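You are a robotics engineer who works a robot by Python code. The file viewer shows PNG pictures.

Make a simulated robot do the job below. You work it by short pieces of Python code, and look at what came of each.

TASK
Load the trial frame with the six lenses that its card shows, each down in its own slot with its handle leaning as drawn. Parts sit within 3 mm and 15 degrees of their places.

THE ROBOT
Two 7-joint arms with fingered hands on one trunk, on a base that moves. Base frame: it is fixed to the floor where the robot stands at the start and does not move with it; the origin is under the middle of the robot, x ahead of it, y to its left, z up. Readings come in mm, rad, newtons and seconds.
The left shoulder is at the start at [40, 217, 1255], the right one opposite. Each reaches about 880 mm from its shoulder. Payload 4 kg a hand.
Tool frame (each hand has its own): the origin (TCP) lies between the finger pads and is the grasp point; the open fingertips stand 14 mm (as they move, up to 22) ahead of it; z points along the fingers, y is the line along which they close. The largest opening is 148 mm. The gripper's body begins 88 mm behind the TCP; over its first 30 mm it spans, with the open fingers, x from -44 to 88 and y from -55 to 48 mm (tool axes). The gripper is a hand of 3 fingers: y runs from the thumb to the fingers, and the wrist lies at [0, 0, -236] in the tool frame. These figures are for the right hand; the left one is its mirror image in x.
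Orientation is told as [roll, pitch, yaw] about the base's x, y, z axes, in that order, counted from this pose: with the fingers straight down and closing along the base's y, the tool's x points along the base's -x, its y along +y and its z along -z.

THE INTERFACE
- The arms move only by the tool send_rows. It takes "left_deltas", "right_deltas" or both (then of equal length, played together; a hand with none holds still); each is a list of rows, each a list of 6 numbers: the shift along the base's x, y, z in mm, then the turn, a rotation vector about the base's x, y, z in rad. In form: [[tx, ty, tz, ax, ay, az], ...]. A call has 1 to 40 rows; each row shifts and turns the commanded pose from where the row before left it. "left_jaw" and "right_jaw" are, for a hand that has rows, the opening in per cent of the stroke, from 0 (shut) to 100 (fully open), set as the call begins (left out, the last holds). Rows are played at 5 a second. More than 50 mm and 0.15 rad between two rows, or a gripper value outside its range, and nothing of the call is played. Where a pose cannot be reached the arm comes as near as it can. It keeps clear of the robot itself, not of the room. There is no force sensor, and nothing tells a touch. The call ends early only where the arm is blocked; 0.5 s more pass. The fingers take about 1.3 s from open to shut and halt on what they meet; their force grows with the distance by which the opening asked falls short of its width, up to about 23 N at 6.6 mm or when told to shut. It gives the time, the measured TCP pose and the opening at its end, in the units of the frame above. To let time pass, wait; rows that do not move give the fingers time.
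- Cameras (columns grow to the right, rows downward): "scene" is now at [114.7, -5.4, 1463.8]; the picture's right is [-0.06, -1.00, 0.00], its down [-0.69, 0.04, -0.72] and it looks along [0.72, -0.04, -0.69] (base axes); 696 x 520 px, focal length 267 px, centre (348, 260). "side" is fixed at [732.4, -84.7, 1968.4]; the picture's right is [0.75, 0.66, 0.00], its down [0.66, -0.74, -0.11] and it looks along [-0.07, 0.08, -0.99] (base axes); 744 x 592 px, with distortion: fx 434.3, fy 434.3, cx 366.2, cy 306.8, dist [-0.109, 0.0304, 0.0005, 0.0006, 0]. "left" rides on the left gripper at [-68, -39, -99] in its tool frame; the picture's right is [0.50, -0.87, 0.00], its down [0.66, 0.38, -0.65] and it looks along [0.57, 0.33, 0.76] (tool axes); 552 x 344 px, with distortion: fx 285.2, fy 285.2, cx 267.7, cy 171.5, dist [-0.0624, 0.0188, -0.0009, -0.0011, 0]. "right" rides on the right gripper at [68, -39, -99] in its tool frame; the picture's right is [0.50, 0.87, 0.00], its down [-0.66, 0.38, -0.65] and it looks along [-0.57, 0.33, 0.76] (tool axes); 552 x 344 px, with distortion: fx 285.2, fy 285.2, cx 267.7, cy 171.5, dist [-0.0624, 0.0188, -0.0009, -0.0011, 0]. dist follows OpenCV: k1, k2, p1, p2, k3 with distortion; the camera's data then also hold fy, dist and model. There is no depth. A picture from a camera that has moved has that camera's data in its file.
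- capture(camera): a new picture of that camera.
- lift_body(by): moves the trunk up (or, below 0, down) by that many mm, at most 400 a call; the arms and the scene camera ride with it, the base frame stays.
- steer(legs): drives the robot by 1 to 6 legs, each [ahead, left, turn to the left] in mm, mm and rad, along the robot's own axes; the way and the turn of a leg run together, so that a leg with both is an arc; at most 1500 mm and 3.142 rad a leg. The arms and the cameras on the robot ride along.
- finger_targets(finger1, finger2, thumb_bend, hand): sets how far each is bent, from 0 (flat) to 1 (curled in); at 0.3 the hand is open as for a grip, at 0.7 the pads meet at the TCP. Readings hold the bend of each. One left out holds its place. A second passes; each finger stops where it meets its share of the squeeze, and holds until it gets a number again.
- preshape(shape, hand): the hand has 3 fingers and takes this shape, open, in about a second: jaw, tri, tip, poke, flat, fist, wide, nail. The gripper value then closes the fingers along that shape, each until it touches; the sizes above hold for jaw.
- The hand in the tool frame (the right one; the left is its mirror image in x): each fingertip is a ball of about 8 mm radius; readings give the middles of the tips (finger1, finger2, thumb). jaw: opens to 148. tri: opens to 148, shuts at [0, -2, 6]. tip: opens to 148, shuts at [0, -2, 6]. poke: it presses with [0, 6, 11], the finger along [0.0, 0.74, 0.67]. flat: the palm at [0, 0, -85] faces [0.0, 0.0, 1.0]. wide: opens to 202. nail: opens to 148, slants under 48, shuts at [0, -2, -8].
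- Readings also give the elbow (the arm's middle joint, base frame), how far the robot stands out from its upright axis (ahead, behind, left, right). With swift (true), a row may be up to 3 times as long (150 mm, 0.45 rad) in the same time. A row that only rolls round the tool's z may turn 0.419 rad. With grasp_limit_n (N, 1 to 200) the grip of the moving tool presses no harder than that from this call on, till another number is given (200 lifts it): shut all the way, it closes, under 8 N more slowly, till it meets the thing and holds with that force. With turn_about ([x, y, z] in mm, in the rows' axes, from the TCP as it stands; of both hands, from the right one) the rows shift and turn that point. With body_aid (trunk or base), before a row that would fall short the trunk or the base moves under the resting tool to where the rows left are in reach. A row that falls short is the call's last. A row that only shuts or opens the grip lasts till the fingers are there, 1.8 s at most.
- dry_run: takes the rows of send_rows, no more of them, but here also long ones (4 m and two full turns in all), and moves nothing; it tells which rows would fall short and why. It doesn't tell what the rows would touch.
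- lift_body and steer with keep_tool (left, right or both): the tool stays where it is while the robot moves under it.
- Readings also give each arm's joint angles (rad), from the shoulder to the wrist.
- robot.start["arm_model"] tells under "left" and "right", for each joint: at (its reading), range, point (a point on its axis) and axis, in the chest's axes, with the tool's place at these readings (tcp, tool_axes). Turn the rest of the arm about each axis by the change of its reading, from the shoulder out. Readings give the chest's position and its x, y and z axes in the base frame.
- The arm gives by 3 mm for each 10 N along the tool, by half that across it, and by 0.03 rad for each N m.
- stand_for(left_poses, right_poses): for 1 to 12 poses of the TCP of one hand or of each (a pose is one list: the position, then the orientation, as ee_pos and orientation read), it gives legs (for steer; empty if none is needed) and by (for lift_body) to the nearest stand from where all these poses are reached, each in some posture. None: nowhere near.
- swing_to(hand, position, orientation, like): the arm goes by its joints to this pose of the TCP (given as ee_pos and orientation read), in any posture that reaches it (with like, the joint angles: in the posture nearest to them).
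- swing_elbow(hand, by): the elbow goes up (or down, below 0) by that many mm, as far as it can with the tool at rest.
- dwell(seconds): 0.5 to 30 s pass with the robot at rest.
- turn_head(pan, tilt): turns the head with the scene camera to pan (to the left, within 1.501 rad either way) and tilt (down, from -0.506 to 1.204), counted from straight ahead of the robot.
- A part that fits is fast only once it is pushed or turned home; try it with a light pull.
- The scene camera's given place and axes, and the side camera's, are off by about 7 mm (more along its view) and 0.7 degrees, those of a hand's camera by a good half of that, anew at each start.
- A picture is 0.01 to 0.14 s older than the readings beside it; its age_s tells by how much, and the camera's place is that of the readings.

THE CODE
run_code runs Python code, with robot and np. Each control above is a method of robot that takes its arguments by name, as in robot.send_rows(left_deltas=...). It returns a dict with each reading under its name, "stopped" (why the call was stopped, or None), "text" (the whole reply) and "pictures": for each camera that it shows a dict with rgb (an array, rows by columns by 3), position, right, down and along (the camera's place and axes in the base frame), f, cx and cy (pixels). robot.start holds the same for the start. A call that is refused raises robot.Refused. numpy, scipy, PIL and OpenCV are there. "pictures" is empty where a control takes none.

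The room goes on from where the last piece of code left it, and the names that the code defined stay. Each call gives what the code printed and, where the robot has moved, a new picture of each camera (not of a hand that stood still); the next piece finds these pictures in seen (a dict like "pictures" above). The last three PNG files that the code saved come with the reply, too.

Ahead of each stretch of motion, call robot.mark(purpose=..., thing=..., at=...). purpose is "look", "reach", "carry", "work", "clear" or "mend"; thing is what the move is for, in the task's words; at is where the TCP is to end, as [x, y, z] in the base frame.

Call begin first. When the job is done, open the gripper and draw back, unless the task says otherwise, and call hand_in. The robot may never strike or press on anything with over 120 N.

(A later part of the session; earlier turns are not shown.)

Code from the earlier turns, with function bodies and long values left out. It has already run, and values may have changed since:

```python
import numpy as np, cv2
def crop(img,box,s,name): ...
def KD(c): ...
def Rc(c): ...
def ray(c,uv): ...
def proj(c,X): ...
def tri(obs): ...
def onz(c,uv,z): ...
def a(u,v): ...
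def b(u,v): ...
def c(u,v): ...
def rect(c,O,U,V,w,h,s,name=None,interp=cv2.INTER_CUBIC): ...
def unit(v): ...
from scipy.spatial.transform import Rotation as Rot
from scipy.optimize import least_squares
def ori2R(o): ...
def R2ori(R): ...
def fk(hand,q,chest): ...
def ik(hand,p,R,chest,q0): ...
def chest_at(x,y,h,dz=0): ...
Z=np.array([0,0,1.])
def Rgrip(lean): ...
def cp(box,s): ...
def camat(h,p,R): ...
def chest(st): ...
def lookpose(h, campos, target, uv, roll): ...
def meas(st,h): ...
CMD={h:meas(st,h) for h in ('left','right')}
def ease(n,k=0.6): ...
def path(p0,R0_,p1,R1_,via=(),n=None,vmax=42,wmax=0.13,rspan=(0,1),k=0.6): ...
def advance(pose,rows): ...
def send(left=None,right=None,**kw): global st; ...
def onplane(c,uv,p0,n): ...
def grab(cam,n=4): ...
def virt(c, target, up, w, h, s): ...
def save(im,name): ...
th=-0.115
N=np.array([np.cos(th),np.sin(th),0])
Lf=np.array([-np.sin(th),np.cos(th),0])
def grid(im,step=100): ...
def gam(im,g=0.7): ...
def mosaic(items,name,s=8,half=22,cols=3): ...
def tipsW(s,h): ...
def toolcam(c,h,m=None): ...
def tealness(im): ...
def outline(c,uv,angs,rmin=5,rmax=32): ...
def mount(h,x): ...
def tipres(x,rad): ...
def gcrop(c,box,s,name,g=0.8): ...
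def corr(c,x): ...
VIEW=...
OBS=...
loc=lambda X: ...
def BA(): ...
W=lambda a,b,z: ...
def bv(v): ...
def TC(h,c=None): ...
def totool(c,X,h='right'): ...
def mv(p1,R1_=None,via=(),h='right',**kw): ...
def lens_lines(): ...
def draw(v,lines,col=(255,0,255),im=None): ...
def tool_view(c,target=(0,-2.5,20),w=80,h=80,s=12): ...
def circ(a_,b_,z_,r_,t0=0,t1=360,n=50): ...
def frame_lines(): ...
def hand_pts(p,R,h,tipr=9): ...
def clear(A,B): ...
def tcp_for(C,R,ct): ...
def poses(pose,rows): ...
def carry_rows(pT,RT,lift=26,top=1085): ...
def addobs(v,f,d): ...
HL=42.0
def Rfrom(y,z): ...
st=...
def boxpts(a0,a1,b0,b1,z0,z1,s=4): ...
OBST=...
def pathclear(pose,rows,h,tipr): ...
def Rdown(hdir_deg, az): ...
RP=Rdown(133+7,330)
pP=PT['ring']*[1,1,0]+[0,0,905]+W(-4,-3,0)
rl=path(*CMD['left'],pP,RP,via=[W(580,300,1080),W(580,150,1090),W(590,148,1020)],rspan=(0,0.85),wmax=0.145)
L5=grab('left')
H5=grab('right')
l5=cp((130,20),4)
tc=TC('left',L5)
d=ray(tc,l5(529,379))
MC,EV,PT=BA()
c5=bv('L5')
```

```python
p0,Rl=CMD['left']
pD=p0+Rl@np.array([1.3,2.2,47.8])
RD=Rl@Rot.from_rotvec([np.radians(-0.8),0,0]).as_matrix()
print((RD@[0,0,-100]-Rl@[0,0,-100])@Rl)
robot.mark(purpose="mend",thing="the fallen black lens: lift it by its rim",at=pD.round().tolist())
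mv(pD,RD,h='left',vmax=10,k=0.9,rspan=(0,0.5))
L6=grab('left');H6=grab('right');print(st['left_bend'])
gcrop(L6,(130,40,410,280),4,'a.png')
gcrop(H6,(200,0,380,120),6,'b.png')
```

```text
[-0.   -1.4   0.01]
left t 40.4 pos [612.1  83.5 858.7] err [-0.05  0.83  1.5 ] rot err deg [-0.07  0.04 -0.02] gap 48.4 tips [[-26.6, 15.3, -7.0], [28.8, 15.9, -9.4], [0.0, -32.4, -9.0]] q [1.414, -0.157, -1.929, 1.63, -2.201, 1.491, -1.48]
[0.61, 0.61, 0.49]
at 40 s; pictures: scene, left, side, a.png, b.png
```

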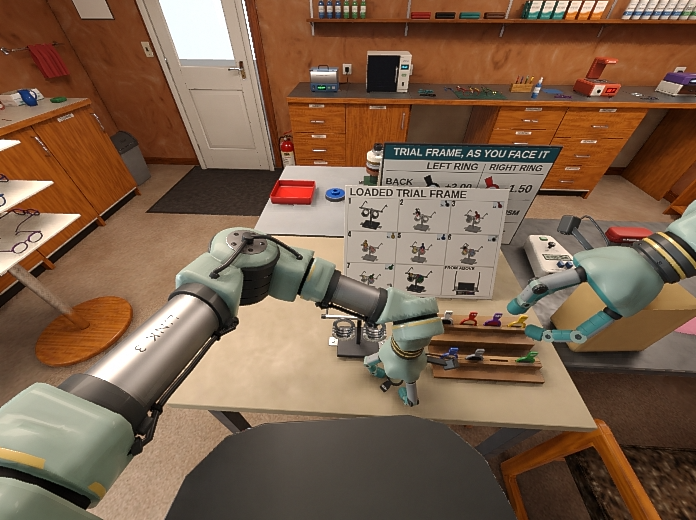

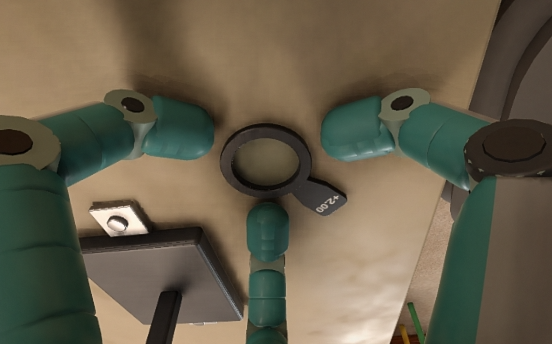

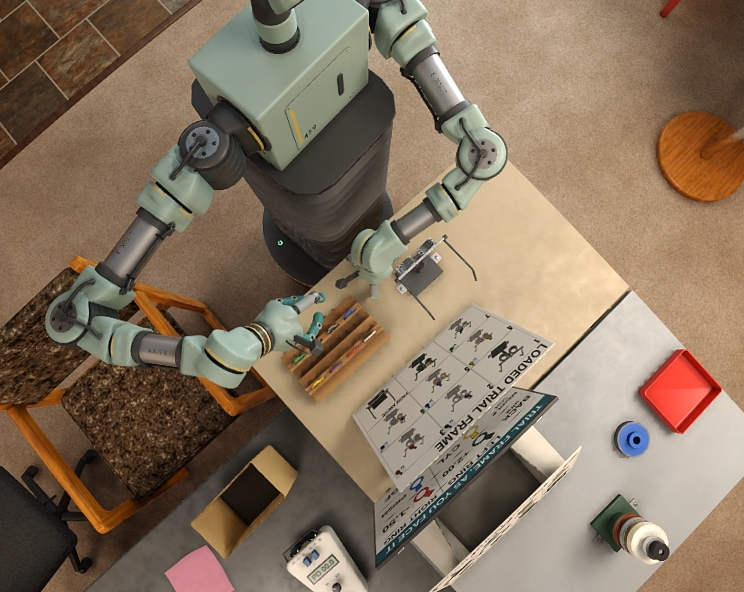

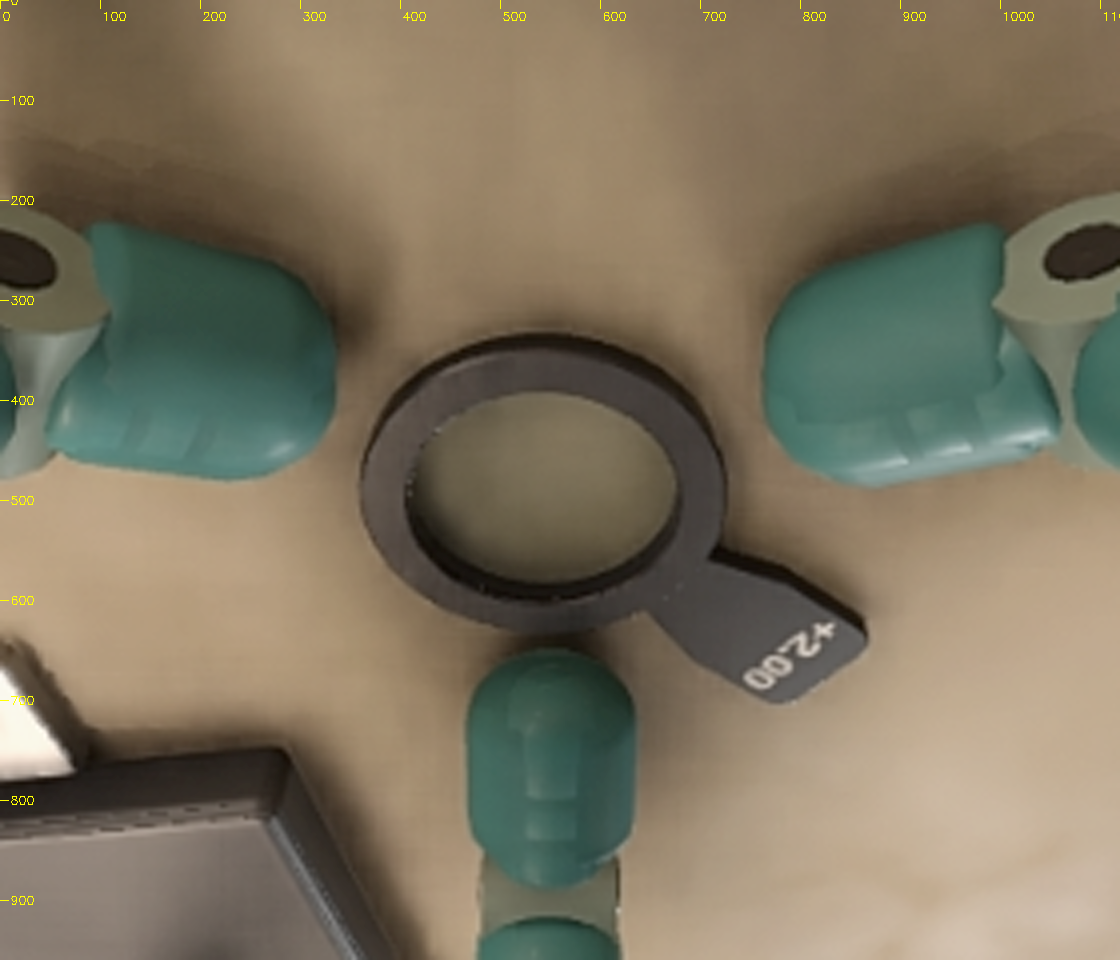

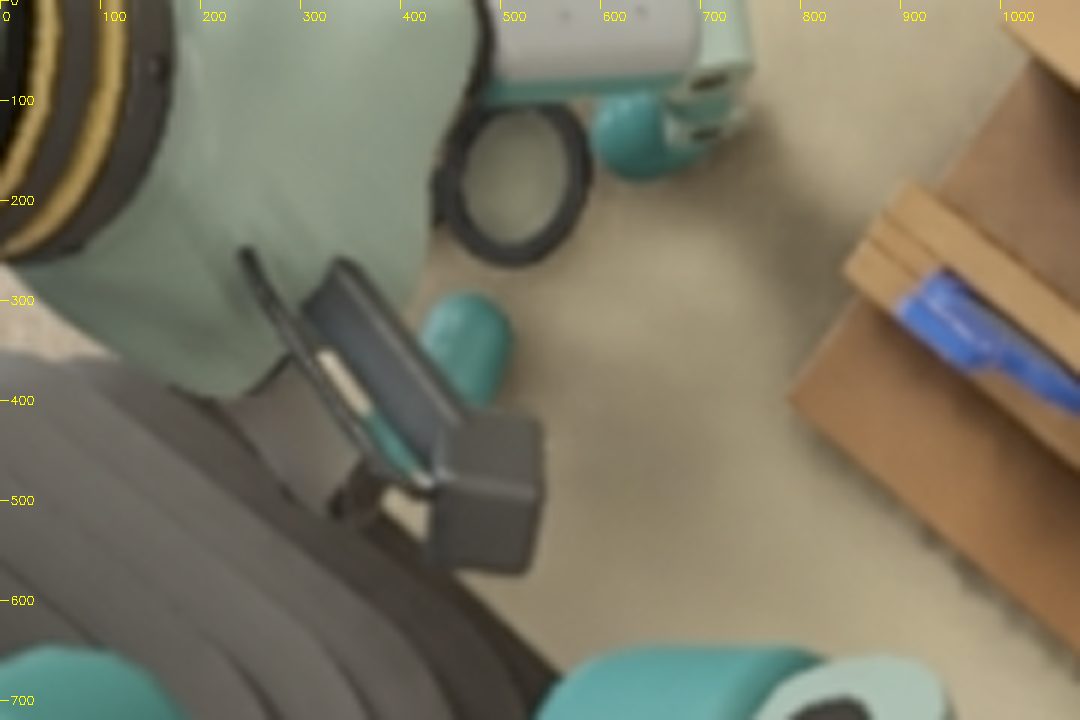

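```python
mv(CMD['left'][0]+[0,0,-2.3],h='left')
send(left=np.zeros((1,6)),left_jaw=0,grasp_limit_n=5)
L7=grab('left');print(st['left_bend'])
gcrop(L7,(130,40,410,280),4,'a.png')
```

```text
left t 40.9 pos [612.   83.5 858.5] err [-0.15  0.83  3.6 ] rot err deg [-0.21  0.13 -0.02] gap 48.5 tips [[-26.9, 16.4, -9.4], [28.8, 15.9, -9.4], [-0.6, -30.9, -8.7]] q [1.414, -0.157, -1.927, 1.63, -2.201, 1.489, -1.482]
left t 41.7 pos [612.   83.4 858.4] err [-0.15  0.73  3.5 ] rot err deg [-0.33  0.15  0.1 ] gap 33.6 tips [[-20.9, 11.4, -8.2], [21.0, 12.1, -8.5], [-0.3, -23.2, -8.1]] q [1.414, -0.155, -1.927, 1.63, -2.201, 1.487, -1.484]
[0.66, 0.66, 0.55]
at 42 s; pictures: scene, left, side, a.png
```

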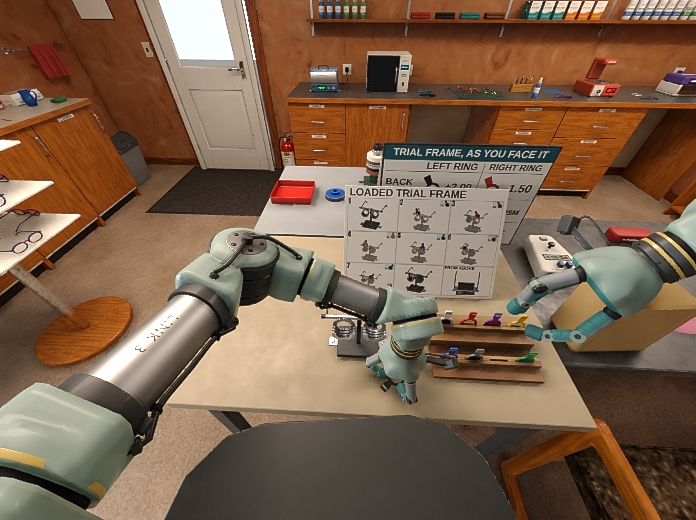

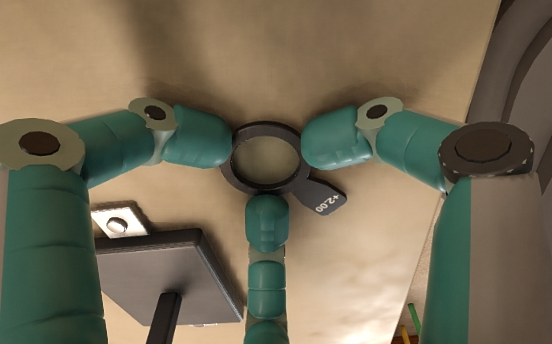

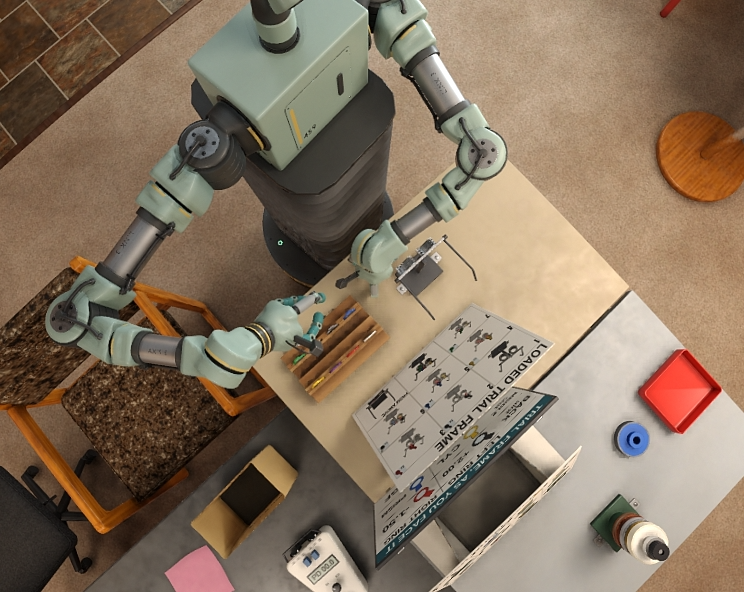

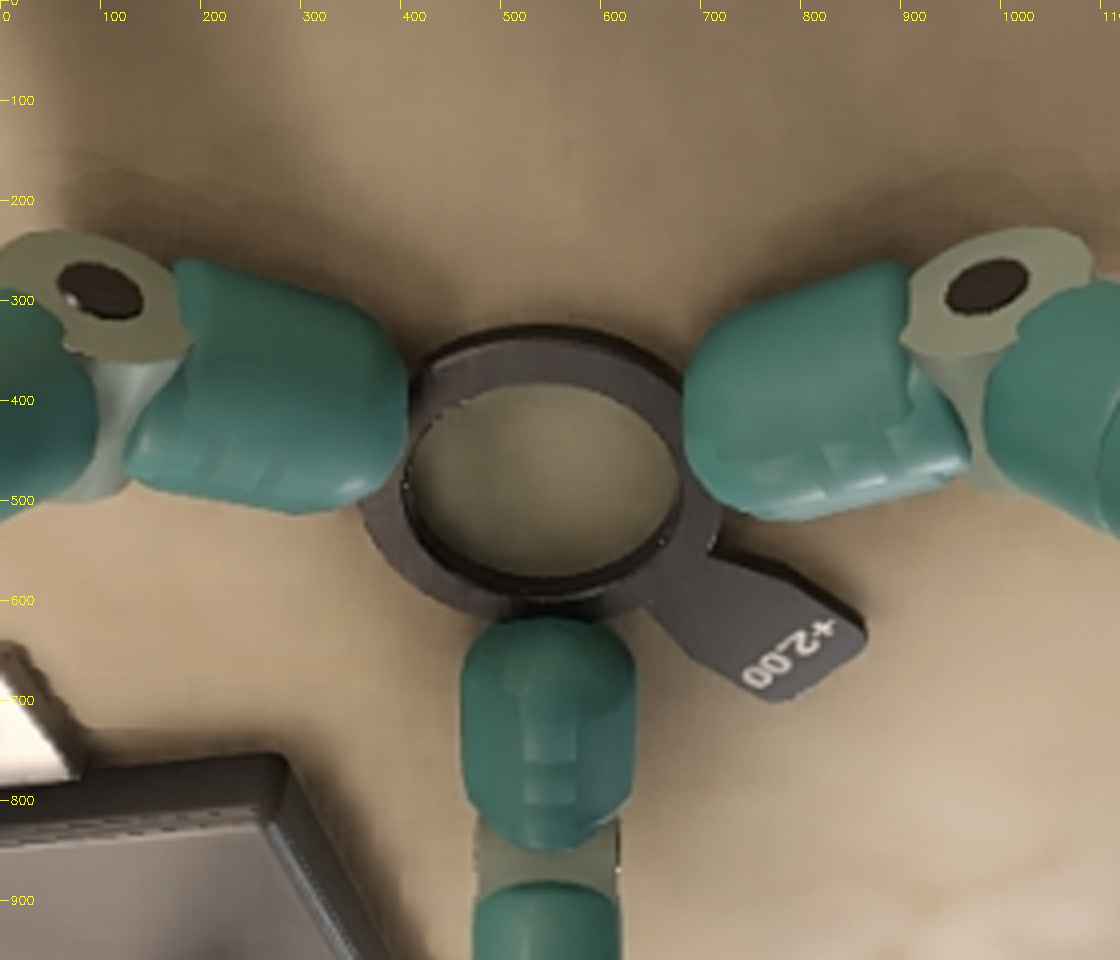

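```python
robot.mark(purpose="mend",thing="the fallen black lens: lift it by its rim",at=(CMD['left'][0]+[0,0,24]).round().tolist())
send(left=[[0,0,8,0,0,0]]*3)
L8=grab('left');print(st['left_bend'])
gcrop(L8,(130,40,410,280),4,'a.png')
```

```text
left t 43.0 pos [612.   83.1 877.2] err [-0.15  0.43 -1.7 ] rot err deg [-0.19  0.07  0.1 ] gap 33.4 tips [[-20.1, 11.2, -9.1], [19.9, 11.0, -8.6], [0.4, -24.1, -8.4]] q [1.44, -0.148, -1.895, 1.658, -2.192, 1.527, -1.491]
[0.67, 0.67, 0.54]
at 43 s; pictures: scene, left, side, a.png
```

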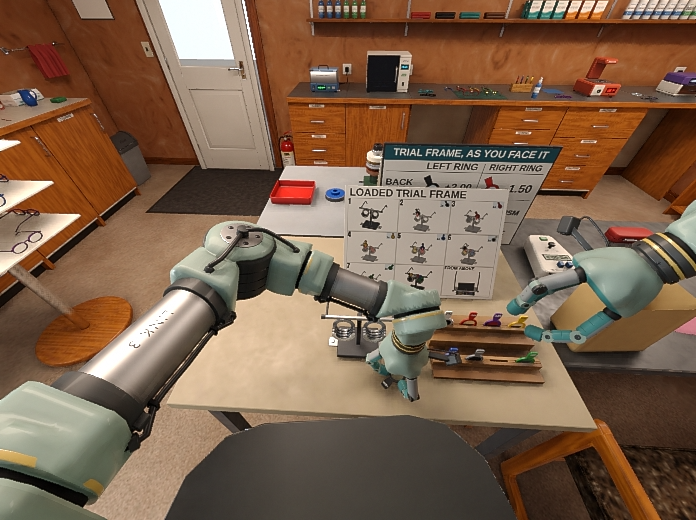

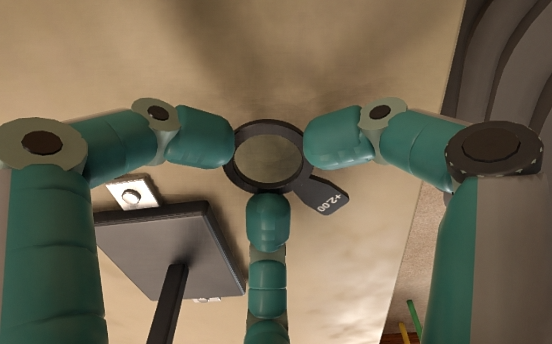

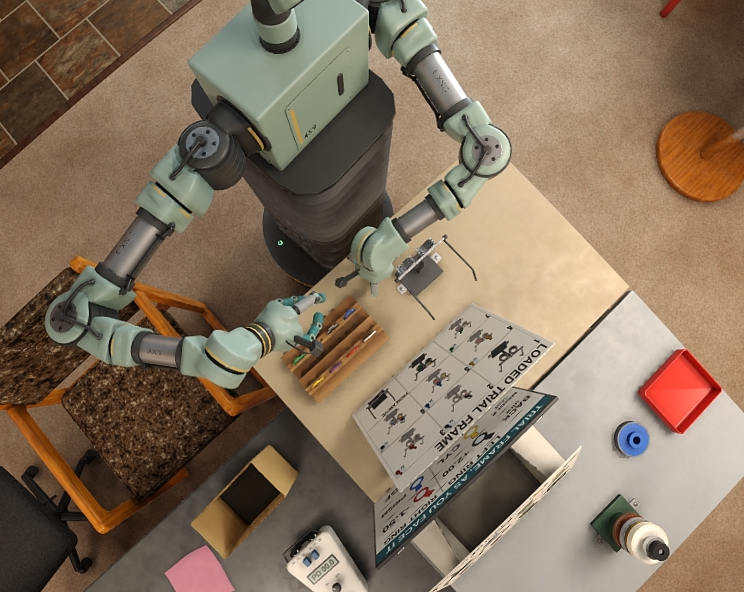

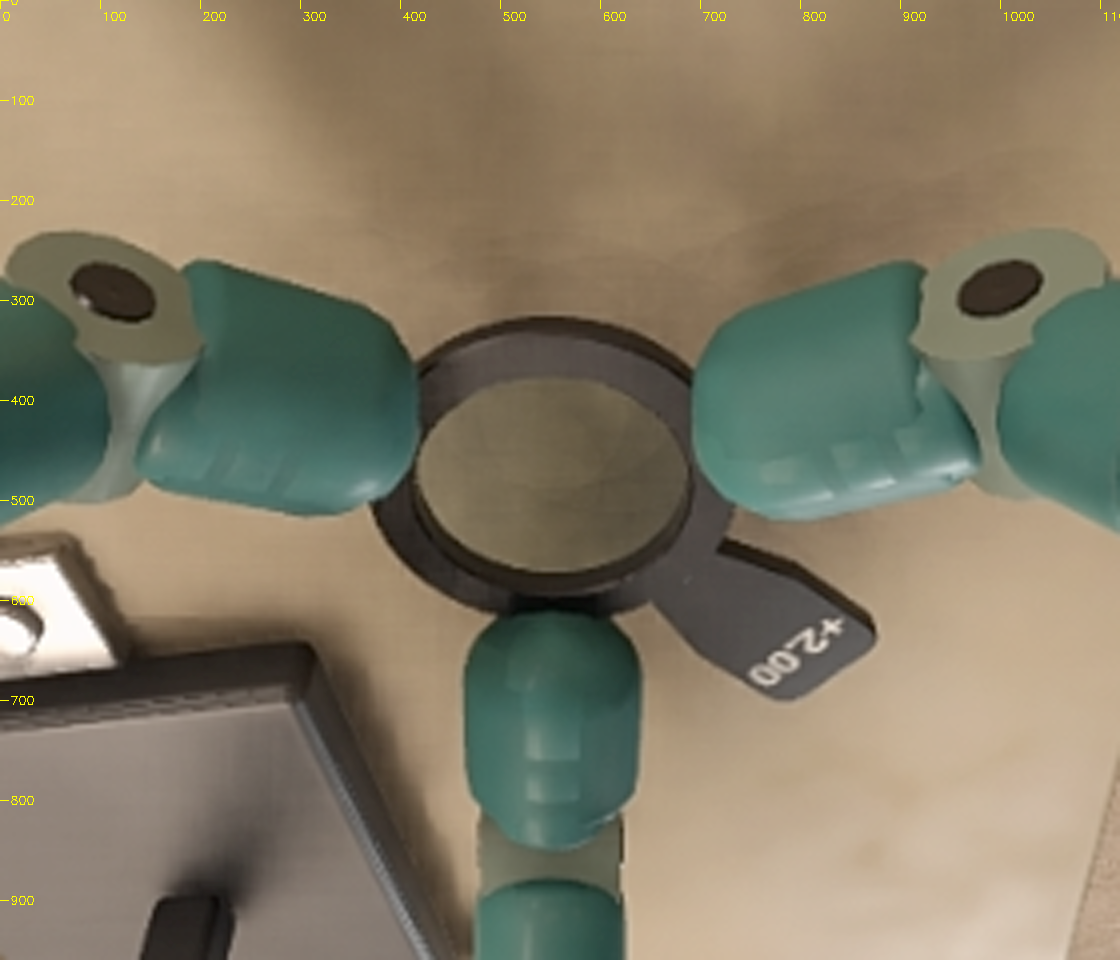

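```python
st=robot.dwell(seconds=2.0)
L9=grab('left');print(st['t'],st['left_finger_gap'],st['left_fingertips'])
def shift(c1,c2,box):
    x0,y0,x1,y1=box
    g=lambda c:cv2.cvtColor(c['rgb'],cv2.COLOR_RGB2GRAY).astype(np.float32)
    Wm=np.array([[1,0,x0],[0,1,y0]],np.float32)
    cc,Wm=cv2.findTransformECC(g(c1)[y0:y1,x0:x1],g(c2),Wm,cv2.MOTION_TRANSLATION,(3,100,1e-6),None,1)
    return (Wm[:,2]-[x0,y0]).round(2),round(cc,3)
for n,bx in dict(handle=(310,180,355,220),ringtop=(245,112,295,140),f1=(150,100,215,150),th=(320,100,390,150),f2=(245,200,295,250)).items(): print(n,shift(L8,L9,bx))
gcrop(L9,(130,40,410,280),4,'a.png')
```

```text
45.0 33.1 [[-20.1, 11.2, -9.1], [21.2, 10.6, -9.5], [0.1, -24.2, -8.9]]
handle (array([ 1.29, -0.75]), 0.993)
ringtop (array([ 1.1 , -0.54]), 0.988)
f1 (array([ 1.28, -0.17]), 0.996)
th (array([ 0.87, -0.39]), 0.991)
f2 (array([ 1.18, -0.42]), 0.993)
at 45 s; pictures: scene, side, a.png
```

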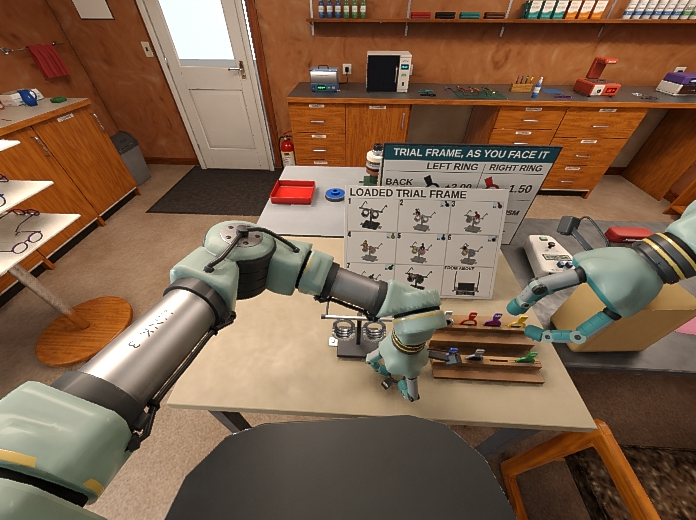

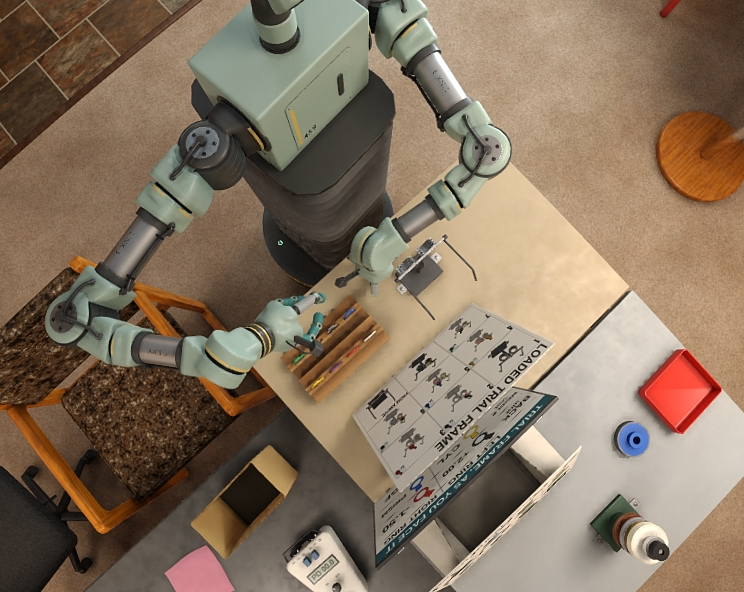

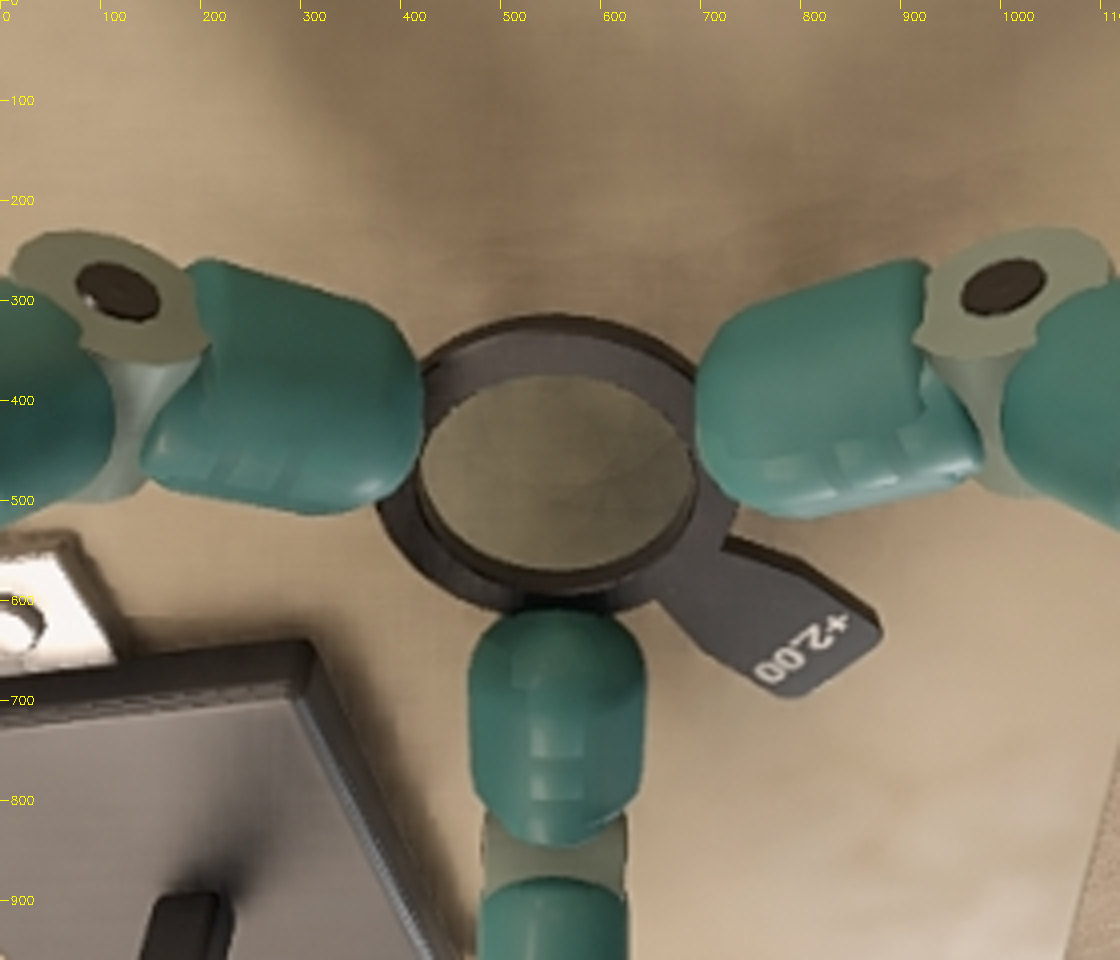

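```python
l9=cp((130,40),4);tc=TC('left',L9)
def onzt(tc,uv,z_): d=ray(tc,uv);return tc['position']+d*(z_-tc['position'][2])/d[2]
zt_=-3.3
t=np.radians(np.arange(0,360,2))
from scipy.optimize import minimize
# inner hole edge points on the top face
pts=np.array([l9(423,470),l9(698,475),l9(558,374),l9(555,588)])
Q=np.array([onzt(tc,p,zt_) for p in pts]);print(Q,np.linalg.norm(Q[0]-Q[1]),np.linalg.norm(Q[2]-Q[3]))
cl=Q.mean(0);he=onzt(tc,l9(840,670),zt_);print(cl,he,np.linalg.norm(he-cl))
cLt=cl+[0,0,1.6];hLt=unit(he-cl)
tl=np.radians(55);hd=np.radians(275)
e=np.cos(hd)*N+np.sin(hd)*Lf
nH=np.sin(tl)*e-np.cos(tl)*Z;hH=np.cos(tl)*e+np.sin(tl)*Z
RLH=np.c_[hH,np.cross(nH,hH),nH]@np.c_[hLt,np.cross(Z,hLt),Z].T
CH=W(590,135,1003);pLH=CH-RLH@cLt
p0,Rl=CMD['left']
up=np.zeros((3,6));up[:,2]=[8,12,16];up[:,:3]+=W(-1,-1,0)
p1,_=advance(CMD['left'],up)
rl=np.vstack([up,path(p1,Rl,pLH,RLH,via=[W(588,140,1010),W(588,135,1005)],rspan=(0.15,1),wmax=0.146,k=0.3)])
print(len(rl),pathclear(CMD['left'],rl,'left',26))
GD=10.0  # tip centres this far below the handle's end
ct=np.array([0,-2.8,4.8-GD+HL])
RRH=Rfrom(nH,-hH);pRH=CH-RRH@ct;pRpre=pRH+hH*32
m=9
rr=np.vstack([np.zeros((len(rl)-m,6)),path(*CMD['right'],pRpre,RRH,via=[pRpre+hH*50],n=m)])
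print([round(clear(hand_pts(*A,'left',26),hand_pts(*B,'right',23))) for A,B in zip(poses(CMD['left'],rl),poses(CMD['right'],rr))],len(rr))
print(clear(hand_pts(pLH,RLH,'left',26),hand_pts(pRH,RRH,'right',23)))
print(robot.dry_run(left_deltas=rl.tolist(),right_deltas=rr.tolist())['text'])
```

```text
[[ -7.76  10.    -3.3 ]
 [  6.4  -13.28  -3.3 ]
 [-10.83  -7.1   -3.3 ]
 [ 12.72   6.7   -3.3 ]] 27.254804222956412 27.296907767805042
[ 0.13 -0.92 -3.3 ] [ 40.79 -15.43  -3.3 ] 43.172083237555995
28 [13, 19, 22, 22, 23, 23, 23, 25, 28, 19, 11, 3, -5, -7, -6, -4, -4, -5, -4, -1, 5, 13, 20, 15, 10, 7, 4, 1]
[81, 80, 75, 73, 71, 68, 66, 63, 58, 58, 62, 71, 84, 98, 114, 127, 125, 125, 127, 122, 115, 105, 93, 81, 68, 55, 39, 28] 28
-0.8154425421814047
every row is in reach
left fingertips at the last pose, as now bent (base frame): [[597.0, 87.0, 989.0], [583.0, 65.0, 1020.0], [624.0, 68.0, 1014.0]]
right fingertips at the last pose, as now bent (base frame): [[619.0, 18.0, 1048.0], [580.0, 19.0, 1048.0], [601.0, 47.0, 1068.0]]
at 45 s; pictures: scene, side
```

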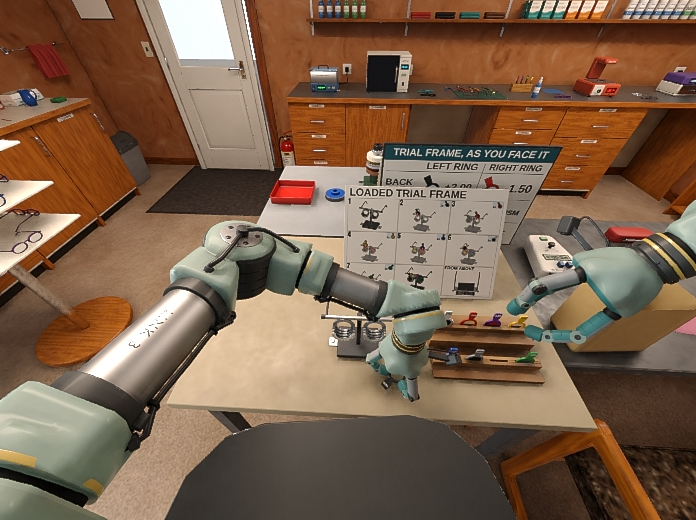

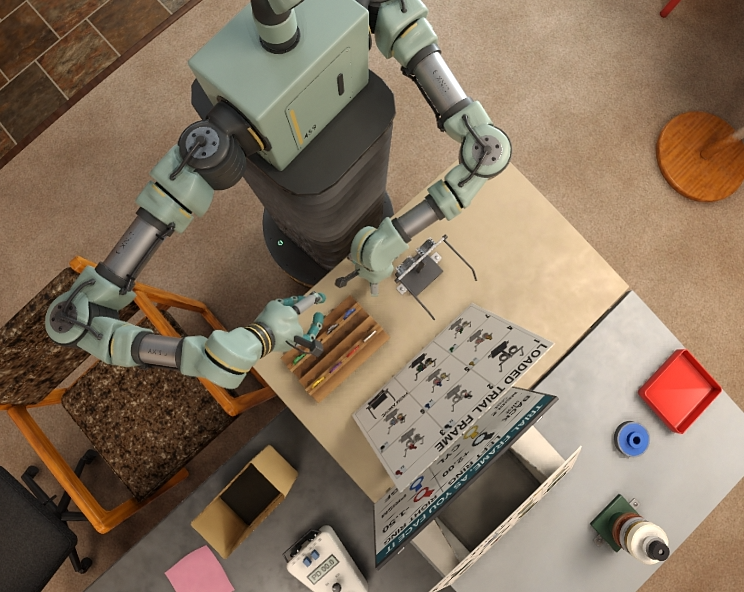

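```python
def hand_pts(p,R,h,tipr=9,nail=False):
    out=[];k=(tipr-9)
    for ang in (30,150,270):
        e=np.array([np.cos(np.radians(ang)),np.sin(np.radians(ang)),0])
        ch_=[(tipr,-8.5,9),(tipr+19,-15,10),(tipr+33,-45,11),(39,-88,11)] if nail else [(tipr,5,9),(20+k,-12,10),(43+.8*k,-39,11),(39,-88,11)]
        for (r0,z0,w0),(r1,z1,w1) in zip(ch_[:-1],ch_[1:]):
            for t in np.linspace(0,1,6): out.append([*(p+R@(e*(r0+t*(r1-r0))+Z*(z0+t*(z1-z0)))),w0+t*(w1-w0)])
    for z_,w in((-110,48),(-140,36),(-170,36),(-205,50),(-236,55)): out.append([*(p+R@(Z*z_)),w])
    out.append([*(p+R@np.array([78*(1 if h=='right' else -1),-45,-112])),28])
    return np.array(out)
def rows_from(pose,ps,Rs):
    ps=np.vstack([pose[0],ps]);Rs=Rot.from_matrix([pose[1]]+list(Rs))
    return np.c_[np.diff(ps,axis=0),(Rs[1:]*Rs[:-1].inv()).as_rotvec()]
def sm(x): x=np.clip(x,0,1);return 0.5*x+0.5*(0.5-0.5*np.cos(np.pi*x))
CH=W(583,135,1015);pLH=CH-RLH@cLt
tiltv=np.cross(-Z,nH);tiltv=unit(tiltv)*tl
Rflat=Rot.from_rotvec(-tiltv).as_matrix()@RLH
yv=Rot.from_matrix(Rflat@Rl.T).as_rotvec();print(yv)
n=27;ps=[];Rs=[]
for i in range(1,n+1):
    s_=i/n
    q=p0+(pLH-p0)*np.array([sm(s_/0.3),sm(s_/0.3),sm(s_/0.55)])
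    Rs.append(Rot.from_rotvec(tiltv*sm((s_-0.45)/0.55)).as_matrix()@Rot.from_rotvec(yv*np.clip((s_-0.14)/0.86,0,1)).as_matrix()@Rl);ps.append(q)
rl=rows_from(CMD['left'],ps,Rs);print(np.linalg.norm(rl[:,3:],axis=1).max(),rl[:,2])
print([round(clear(hand_pts(p,R,'left',24,True),OBST)) for p,R in poses(CMD['left'],rl)])
pRH=CH-RRH@ct;pRpre=pRH+hH*30
rr=np.vstack([np.zeros((n-m,6)),path(*CMD['right'],pRpre,RRH,via=[pRpre+hH*50],n=m)])
print([round(clear(hand_pts(*A,'left',24,True),hand_pts(*B,'right',23))) for A,B in zip(poses(CMD['left'],rl),poses(CMD['right'],rr))],len(rr))
print(clear(hand_pts(pLH,RLH,'left',24,True),hand_pts(pRH,RRH,'right',23)),clear(hand_pts(pLH,RLH,'left',24,True),hand_pts(pRH,RRH,'right',9)))
dr=robot.dry_run(left_deltas=rl.tolist(),right_deltas=rr.tolist())['text'];print(dr)
```

```text
[-0.02  0.    2.54]
0.1376584574601113 [ 5.29  6.76  8.13  9.34 10.33 11.07 11.52 11.65 11.47 10.98 10.2   9.17  7.93  6.54  4.4   0.    0.    0.    0.    0.    0.    0.    0.    0.    0.    0.
  0.  ]
[12, 18, 23, 29, 36, 40, 36, 33, 30, 29, 30, 33, 36, 40, 43, 44, 45, 46, 48, 47, 46, 47, 48, 47, 34, 23, 15]
[80, 78, 76, 74, 65, 56, 46, 37, 31, 30, 32, 38, 48, 62, 77, 80, 82, 86, 84, 80, 74, 67, 60, 53, 47, 36, 27] 27
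8.419957299483638 6.605719246943725
every row is in reach
left fingertips at the last pose, as now bent (base frame): [[590.0, 88.0, 1000.0], [576.0, 66.0, 1032.0], [617.0, 69.0, 1026.0]]
right fingertips at the last pose, as now bent (base frame): [[612.0, 20.0, 1059.0], [573.0, 20.0, 1058.0], [594.0, 48.0, 1078.0]]
at 45 s; pictures: scene, side
```

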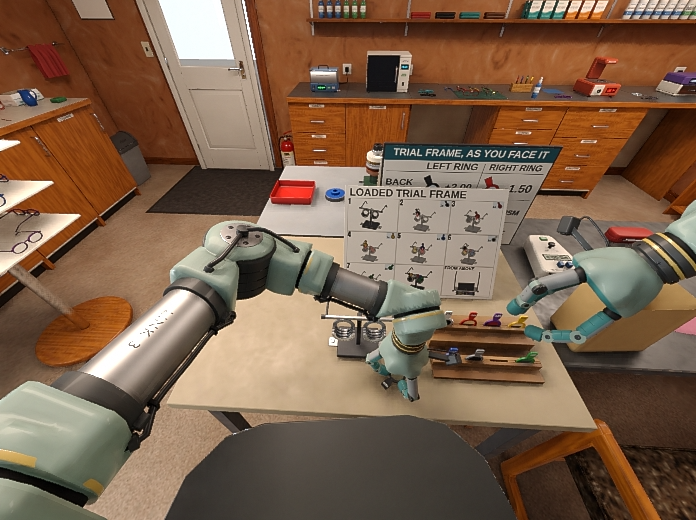

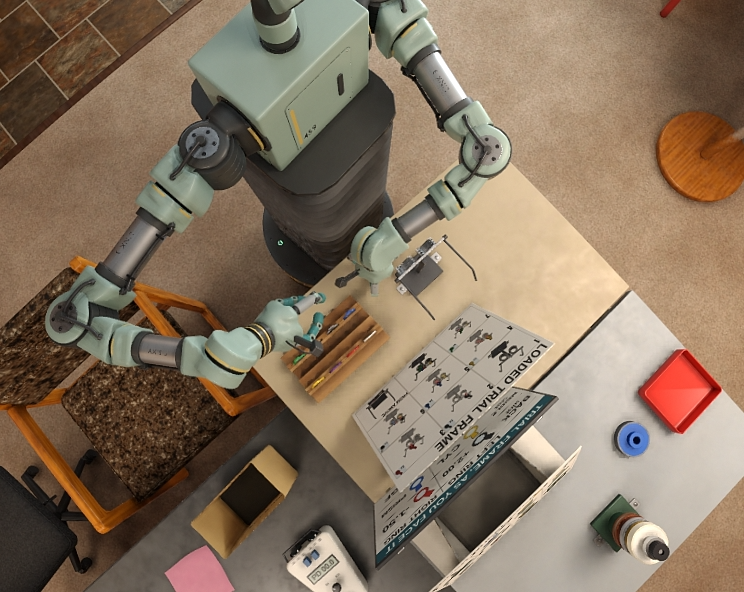

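```python
robot.mark(purpose="mend",thing="the black lens: offer its handle to the right hand",at=pLH.round().tolist())
send(left=rl,right=rr)
L10=grab('left');H10=grab('right');s10=st
gcrop(L10,(130,40,450,300),3.5,'a.png')
v=tool_view(H10,target=(0,-2.5,45),w=100,h=80,s=10);save(grid(gam(draw(v,[L+ct+[0,0,30] for L in lens_lines()]))),'b.png')
```

```text
left t 50.9 pos [ 594.1   66.5 1013.3] err [ 0.31  0.41 -0.37] rot err deg [-0.17  0.14  0.3 ] gap 32.4 tips [[-20.9, 10.6, -9.5], [20.6, 10.7, -9.2], [0.3, -24.2, -8.6]] q [0.693, 0.213, -0.949, 2.189, -2.562, 1.541, 0.663]
right t 50.9 pos [ 593.8   24.8 1068.8] err [ 0.29 -1.82  0.69] rot err deg [ 0.41 -0.13 -0.11] gap 30.0 tips [[18.8, 11.2, 5.9], [-19.9, 12.0, 5.9], [0.2, -22.6, 5.8]] q [1.499, 1.274, -1.461, 2.374, -1.614, 1.251, -0.867]
at 51 s; pictures: scene, right, left, side, a.png, b.png
```

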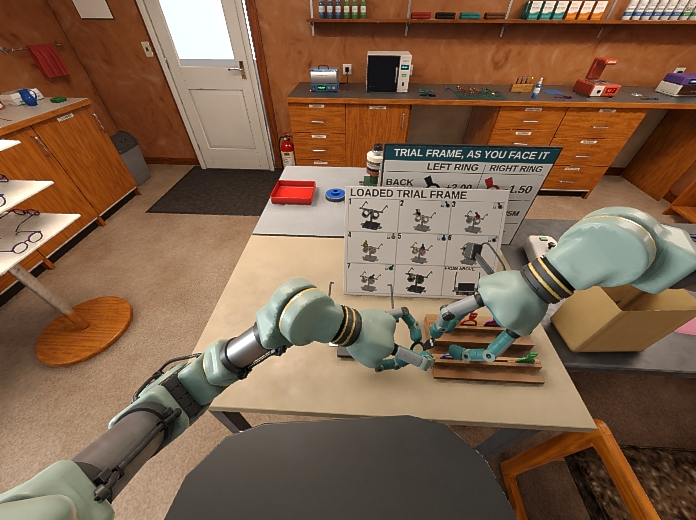

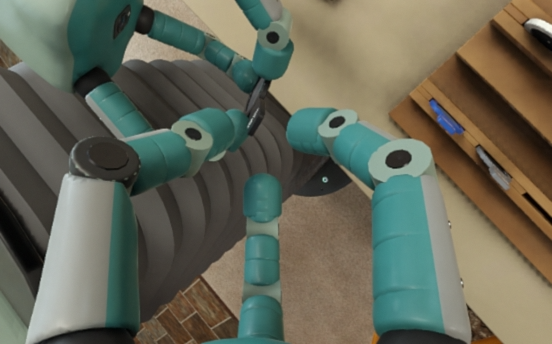

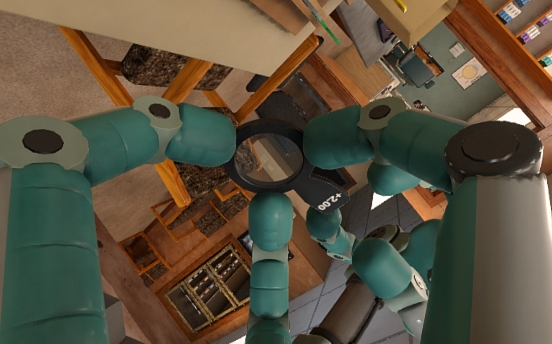

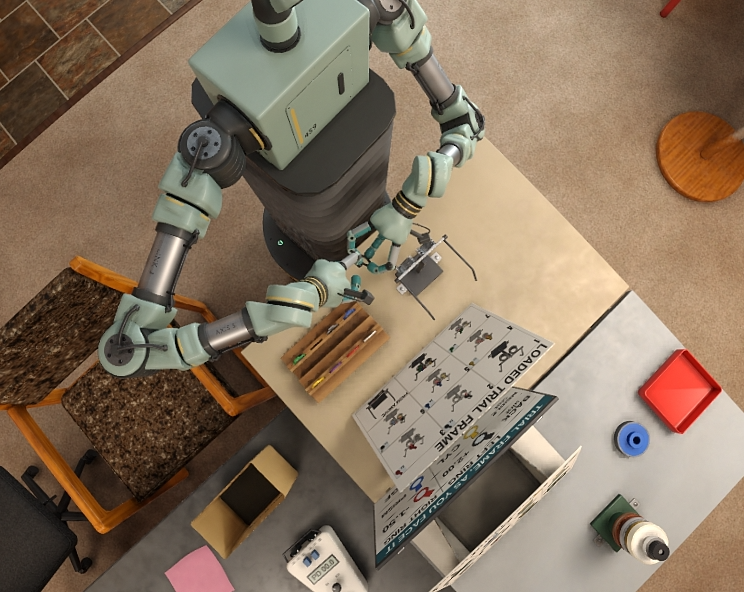

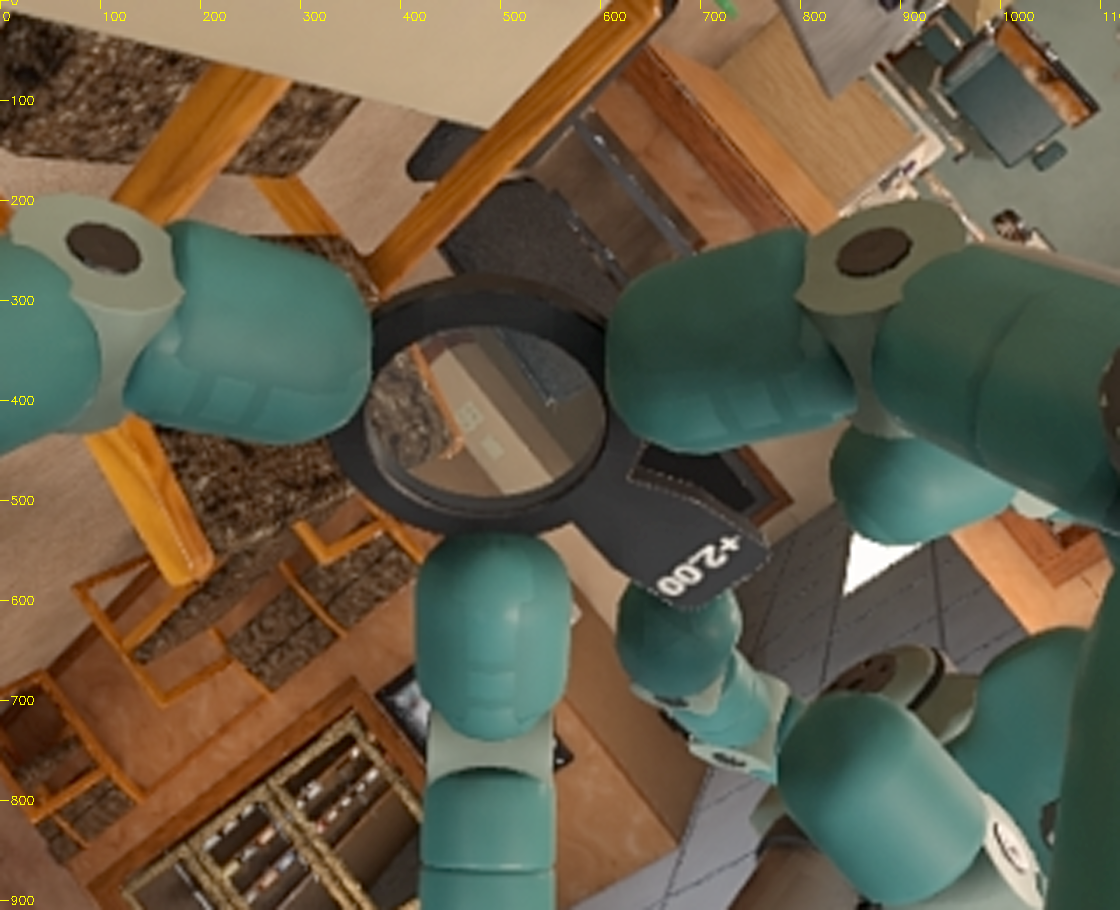

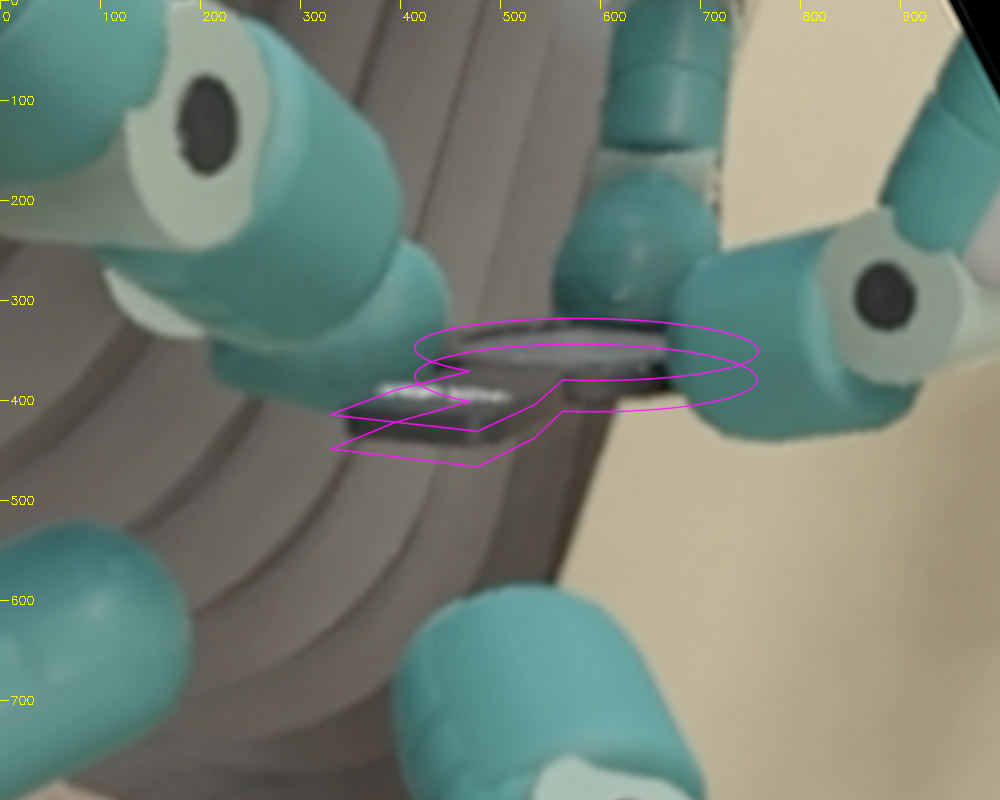

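```python
l10=cp((130,40),3.5);tcl=TC('left',L10)
Q=np.array([onzt(tcl,p,zt_) for p in [l10(366,410),l10(608,414),l10(487,326),l10(485,514)]]);cl=Q.mean(0)
he=onzt(tcl,l10(735,584),zt_);print(cl,he,np.linalg.norm(he-cl),np.linalg.norm(Q[0]-Q[1]))
pl,Rl=CMD['left'];pr,Rr=CMD['right']
Rl=meas(s10,'left')[1];Rr=meas(s10,'right')[1]
l2r=lambda X,d:Rr.T@(pl+Rl@X-pr)+d
r2l=lambda X,d:Rl.T@(pr+Rr@(X-d)-pl)
tipsR=np.array([[19.4,11.2,5.9],[-19.6,11.5,5.9],[0.3,-22.8,6.1]])
def f(d):
    res=list((proj(v,l2r(he+[0,0,1.6],d))-[410,426])/5)
    res+=list((proj(tcl,r2l(tipsR[0],d))-l10(678,636))/1.5)+list((proj(tcl,r2l(tipsR[2],d))-l10(858,778))/2.5)+list((proj(tcl,r2l(tipsR[1],d))-l10(888,482))/2.5)
    return np.array(res)
print(f(np.zeros(3)));s=least_squares(f,np.zeros(3));print(s.x,s.fun)
heR=l2r(he+[0,0,1.6],s.x);clR=l2r(cl+[0,0,1.6],s.x);print('handle end in right tool',heR,'ring',clR)
mosaic([(L10,proj(tcl,r2l(t,s.x)),[(*proj(tcl,r2l(t,s.x)),8.6*285/((r2l(t,s.x)-tcl['position'])@tcl['along']))]) for t in tipsR],'a.png',s=5,half=36)
```

```text
[-0.12 -0.79 -3.3 ] [ 40.39 -15.59  -3.3 ] 43.130007060205195 27.375470374650828
[ -1.68   3.34  41.36 -28.    -0.7   -2.94 -22.51  16.15]
[ 8.28 -1.46 -4.6 ] [ 10.22   4.33  28.34 -26.05  -9.41  -2.27 -29.09  16.91]
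handle end in right tool [ 8.7  -4.22 19.39] ring [ 8.05 -3.78 62.51]
at 51 s; pictures: a.png
```

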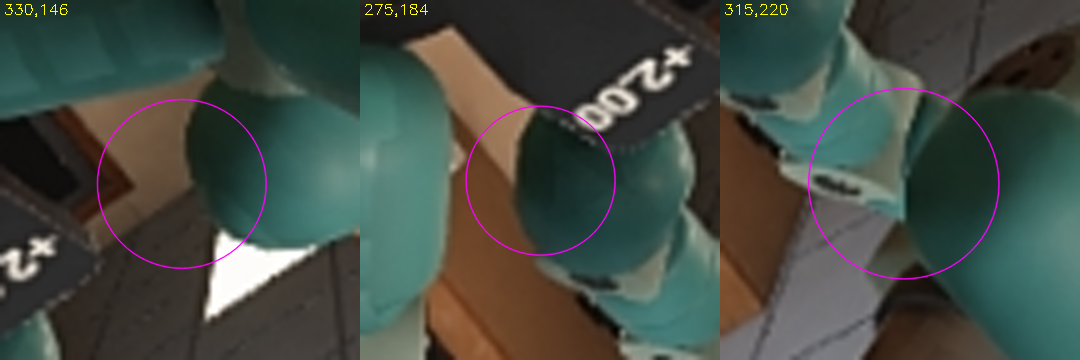

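```python
def f(d):
    res=list((proj(v,l2r(he+[0,0,1.6],d))-[410,426])/5)
    res+=list((proj(tcl,r2l(tipsR[1],d))-l10(678,636))/1.5)+list((proj(tcl,r2l(tipsR[2],d))-l10(858,772))/2.5)+list((proj(tcl,r2l(tipsR[0],d))-l10(888,482))/2.5)
    return np.array(res)
print(f(np.zeros(3)));s=least_squares(f,np.zeros(3));print(s.x,s.fun)
heR=l2r(he+[0,0,1.6],s.x);clR=l2r(cl+[0,0,1.6],s.x);print('handle end in right tool',heR,'ring',clR)
mosaic([(L10,proj(tcl,r2l(t,s.x)),[(*proj(tcl,r2l(t,s.x)),8.6*285/((r2l(t,s.x)-tcl['position'])@tcl['along']))]) for t in tipsR],'a.png',s=5,half=36)
```

```text
[-1.68  3.34  2.48 -2.41 -0.7  -2.26  0.82  0.8 ]
[ 1.06 -0.85  0.66] [ 1.11  1.41  1.9  -2.24 -1.35 -2.29  0.19  1.07]
handle end in right tool [ 1.48 -3.61 24.65] ring [ 0.83 -3.17 67.77]
at 51 s; pictures: a.png
```

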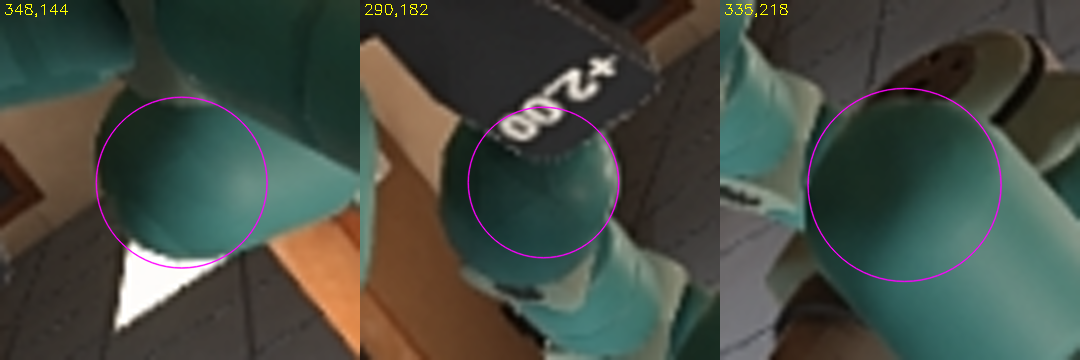

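```python
HL=43.0;ct=np.array([0,-2.8,4.8-GD+HL])
pr,Rr=CMD['right'];pG=pr+Rr@np.array([1.1,-1.1,30.1])
robot.mark(purpose="mend",thing="the black lens: take its handle with the right hand",at=pG.round().tolist())
mv(pG,vmax=12)
H11=grab('right')
v=tool_view(H11);save(grid(gam(draw(v,[L+ct for L in lens_lines()]))),'a.png')
L11=grab('left');gcrop(L11,(200,90,400,270),5,'b.png')
```

```text
right t 52.2 pos [ 595.6   43.3 1046.2] err [ 0.48 -1.45  2.11] rot err deg [ 0.41 -0.13 -0.11] gap 30.0 tips [[18.8, 11.2, 5.9], [-19.9, 12.0, 5.9], [0.2, -22.6, 5.8]] q [1.443, 1.218, -1.487, 2.386, -1.698, 1.187, -0.782]
at 52 s; pictures: scene, right, side, a.png, b.png
```

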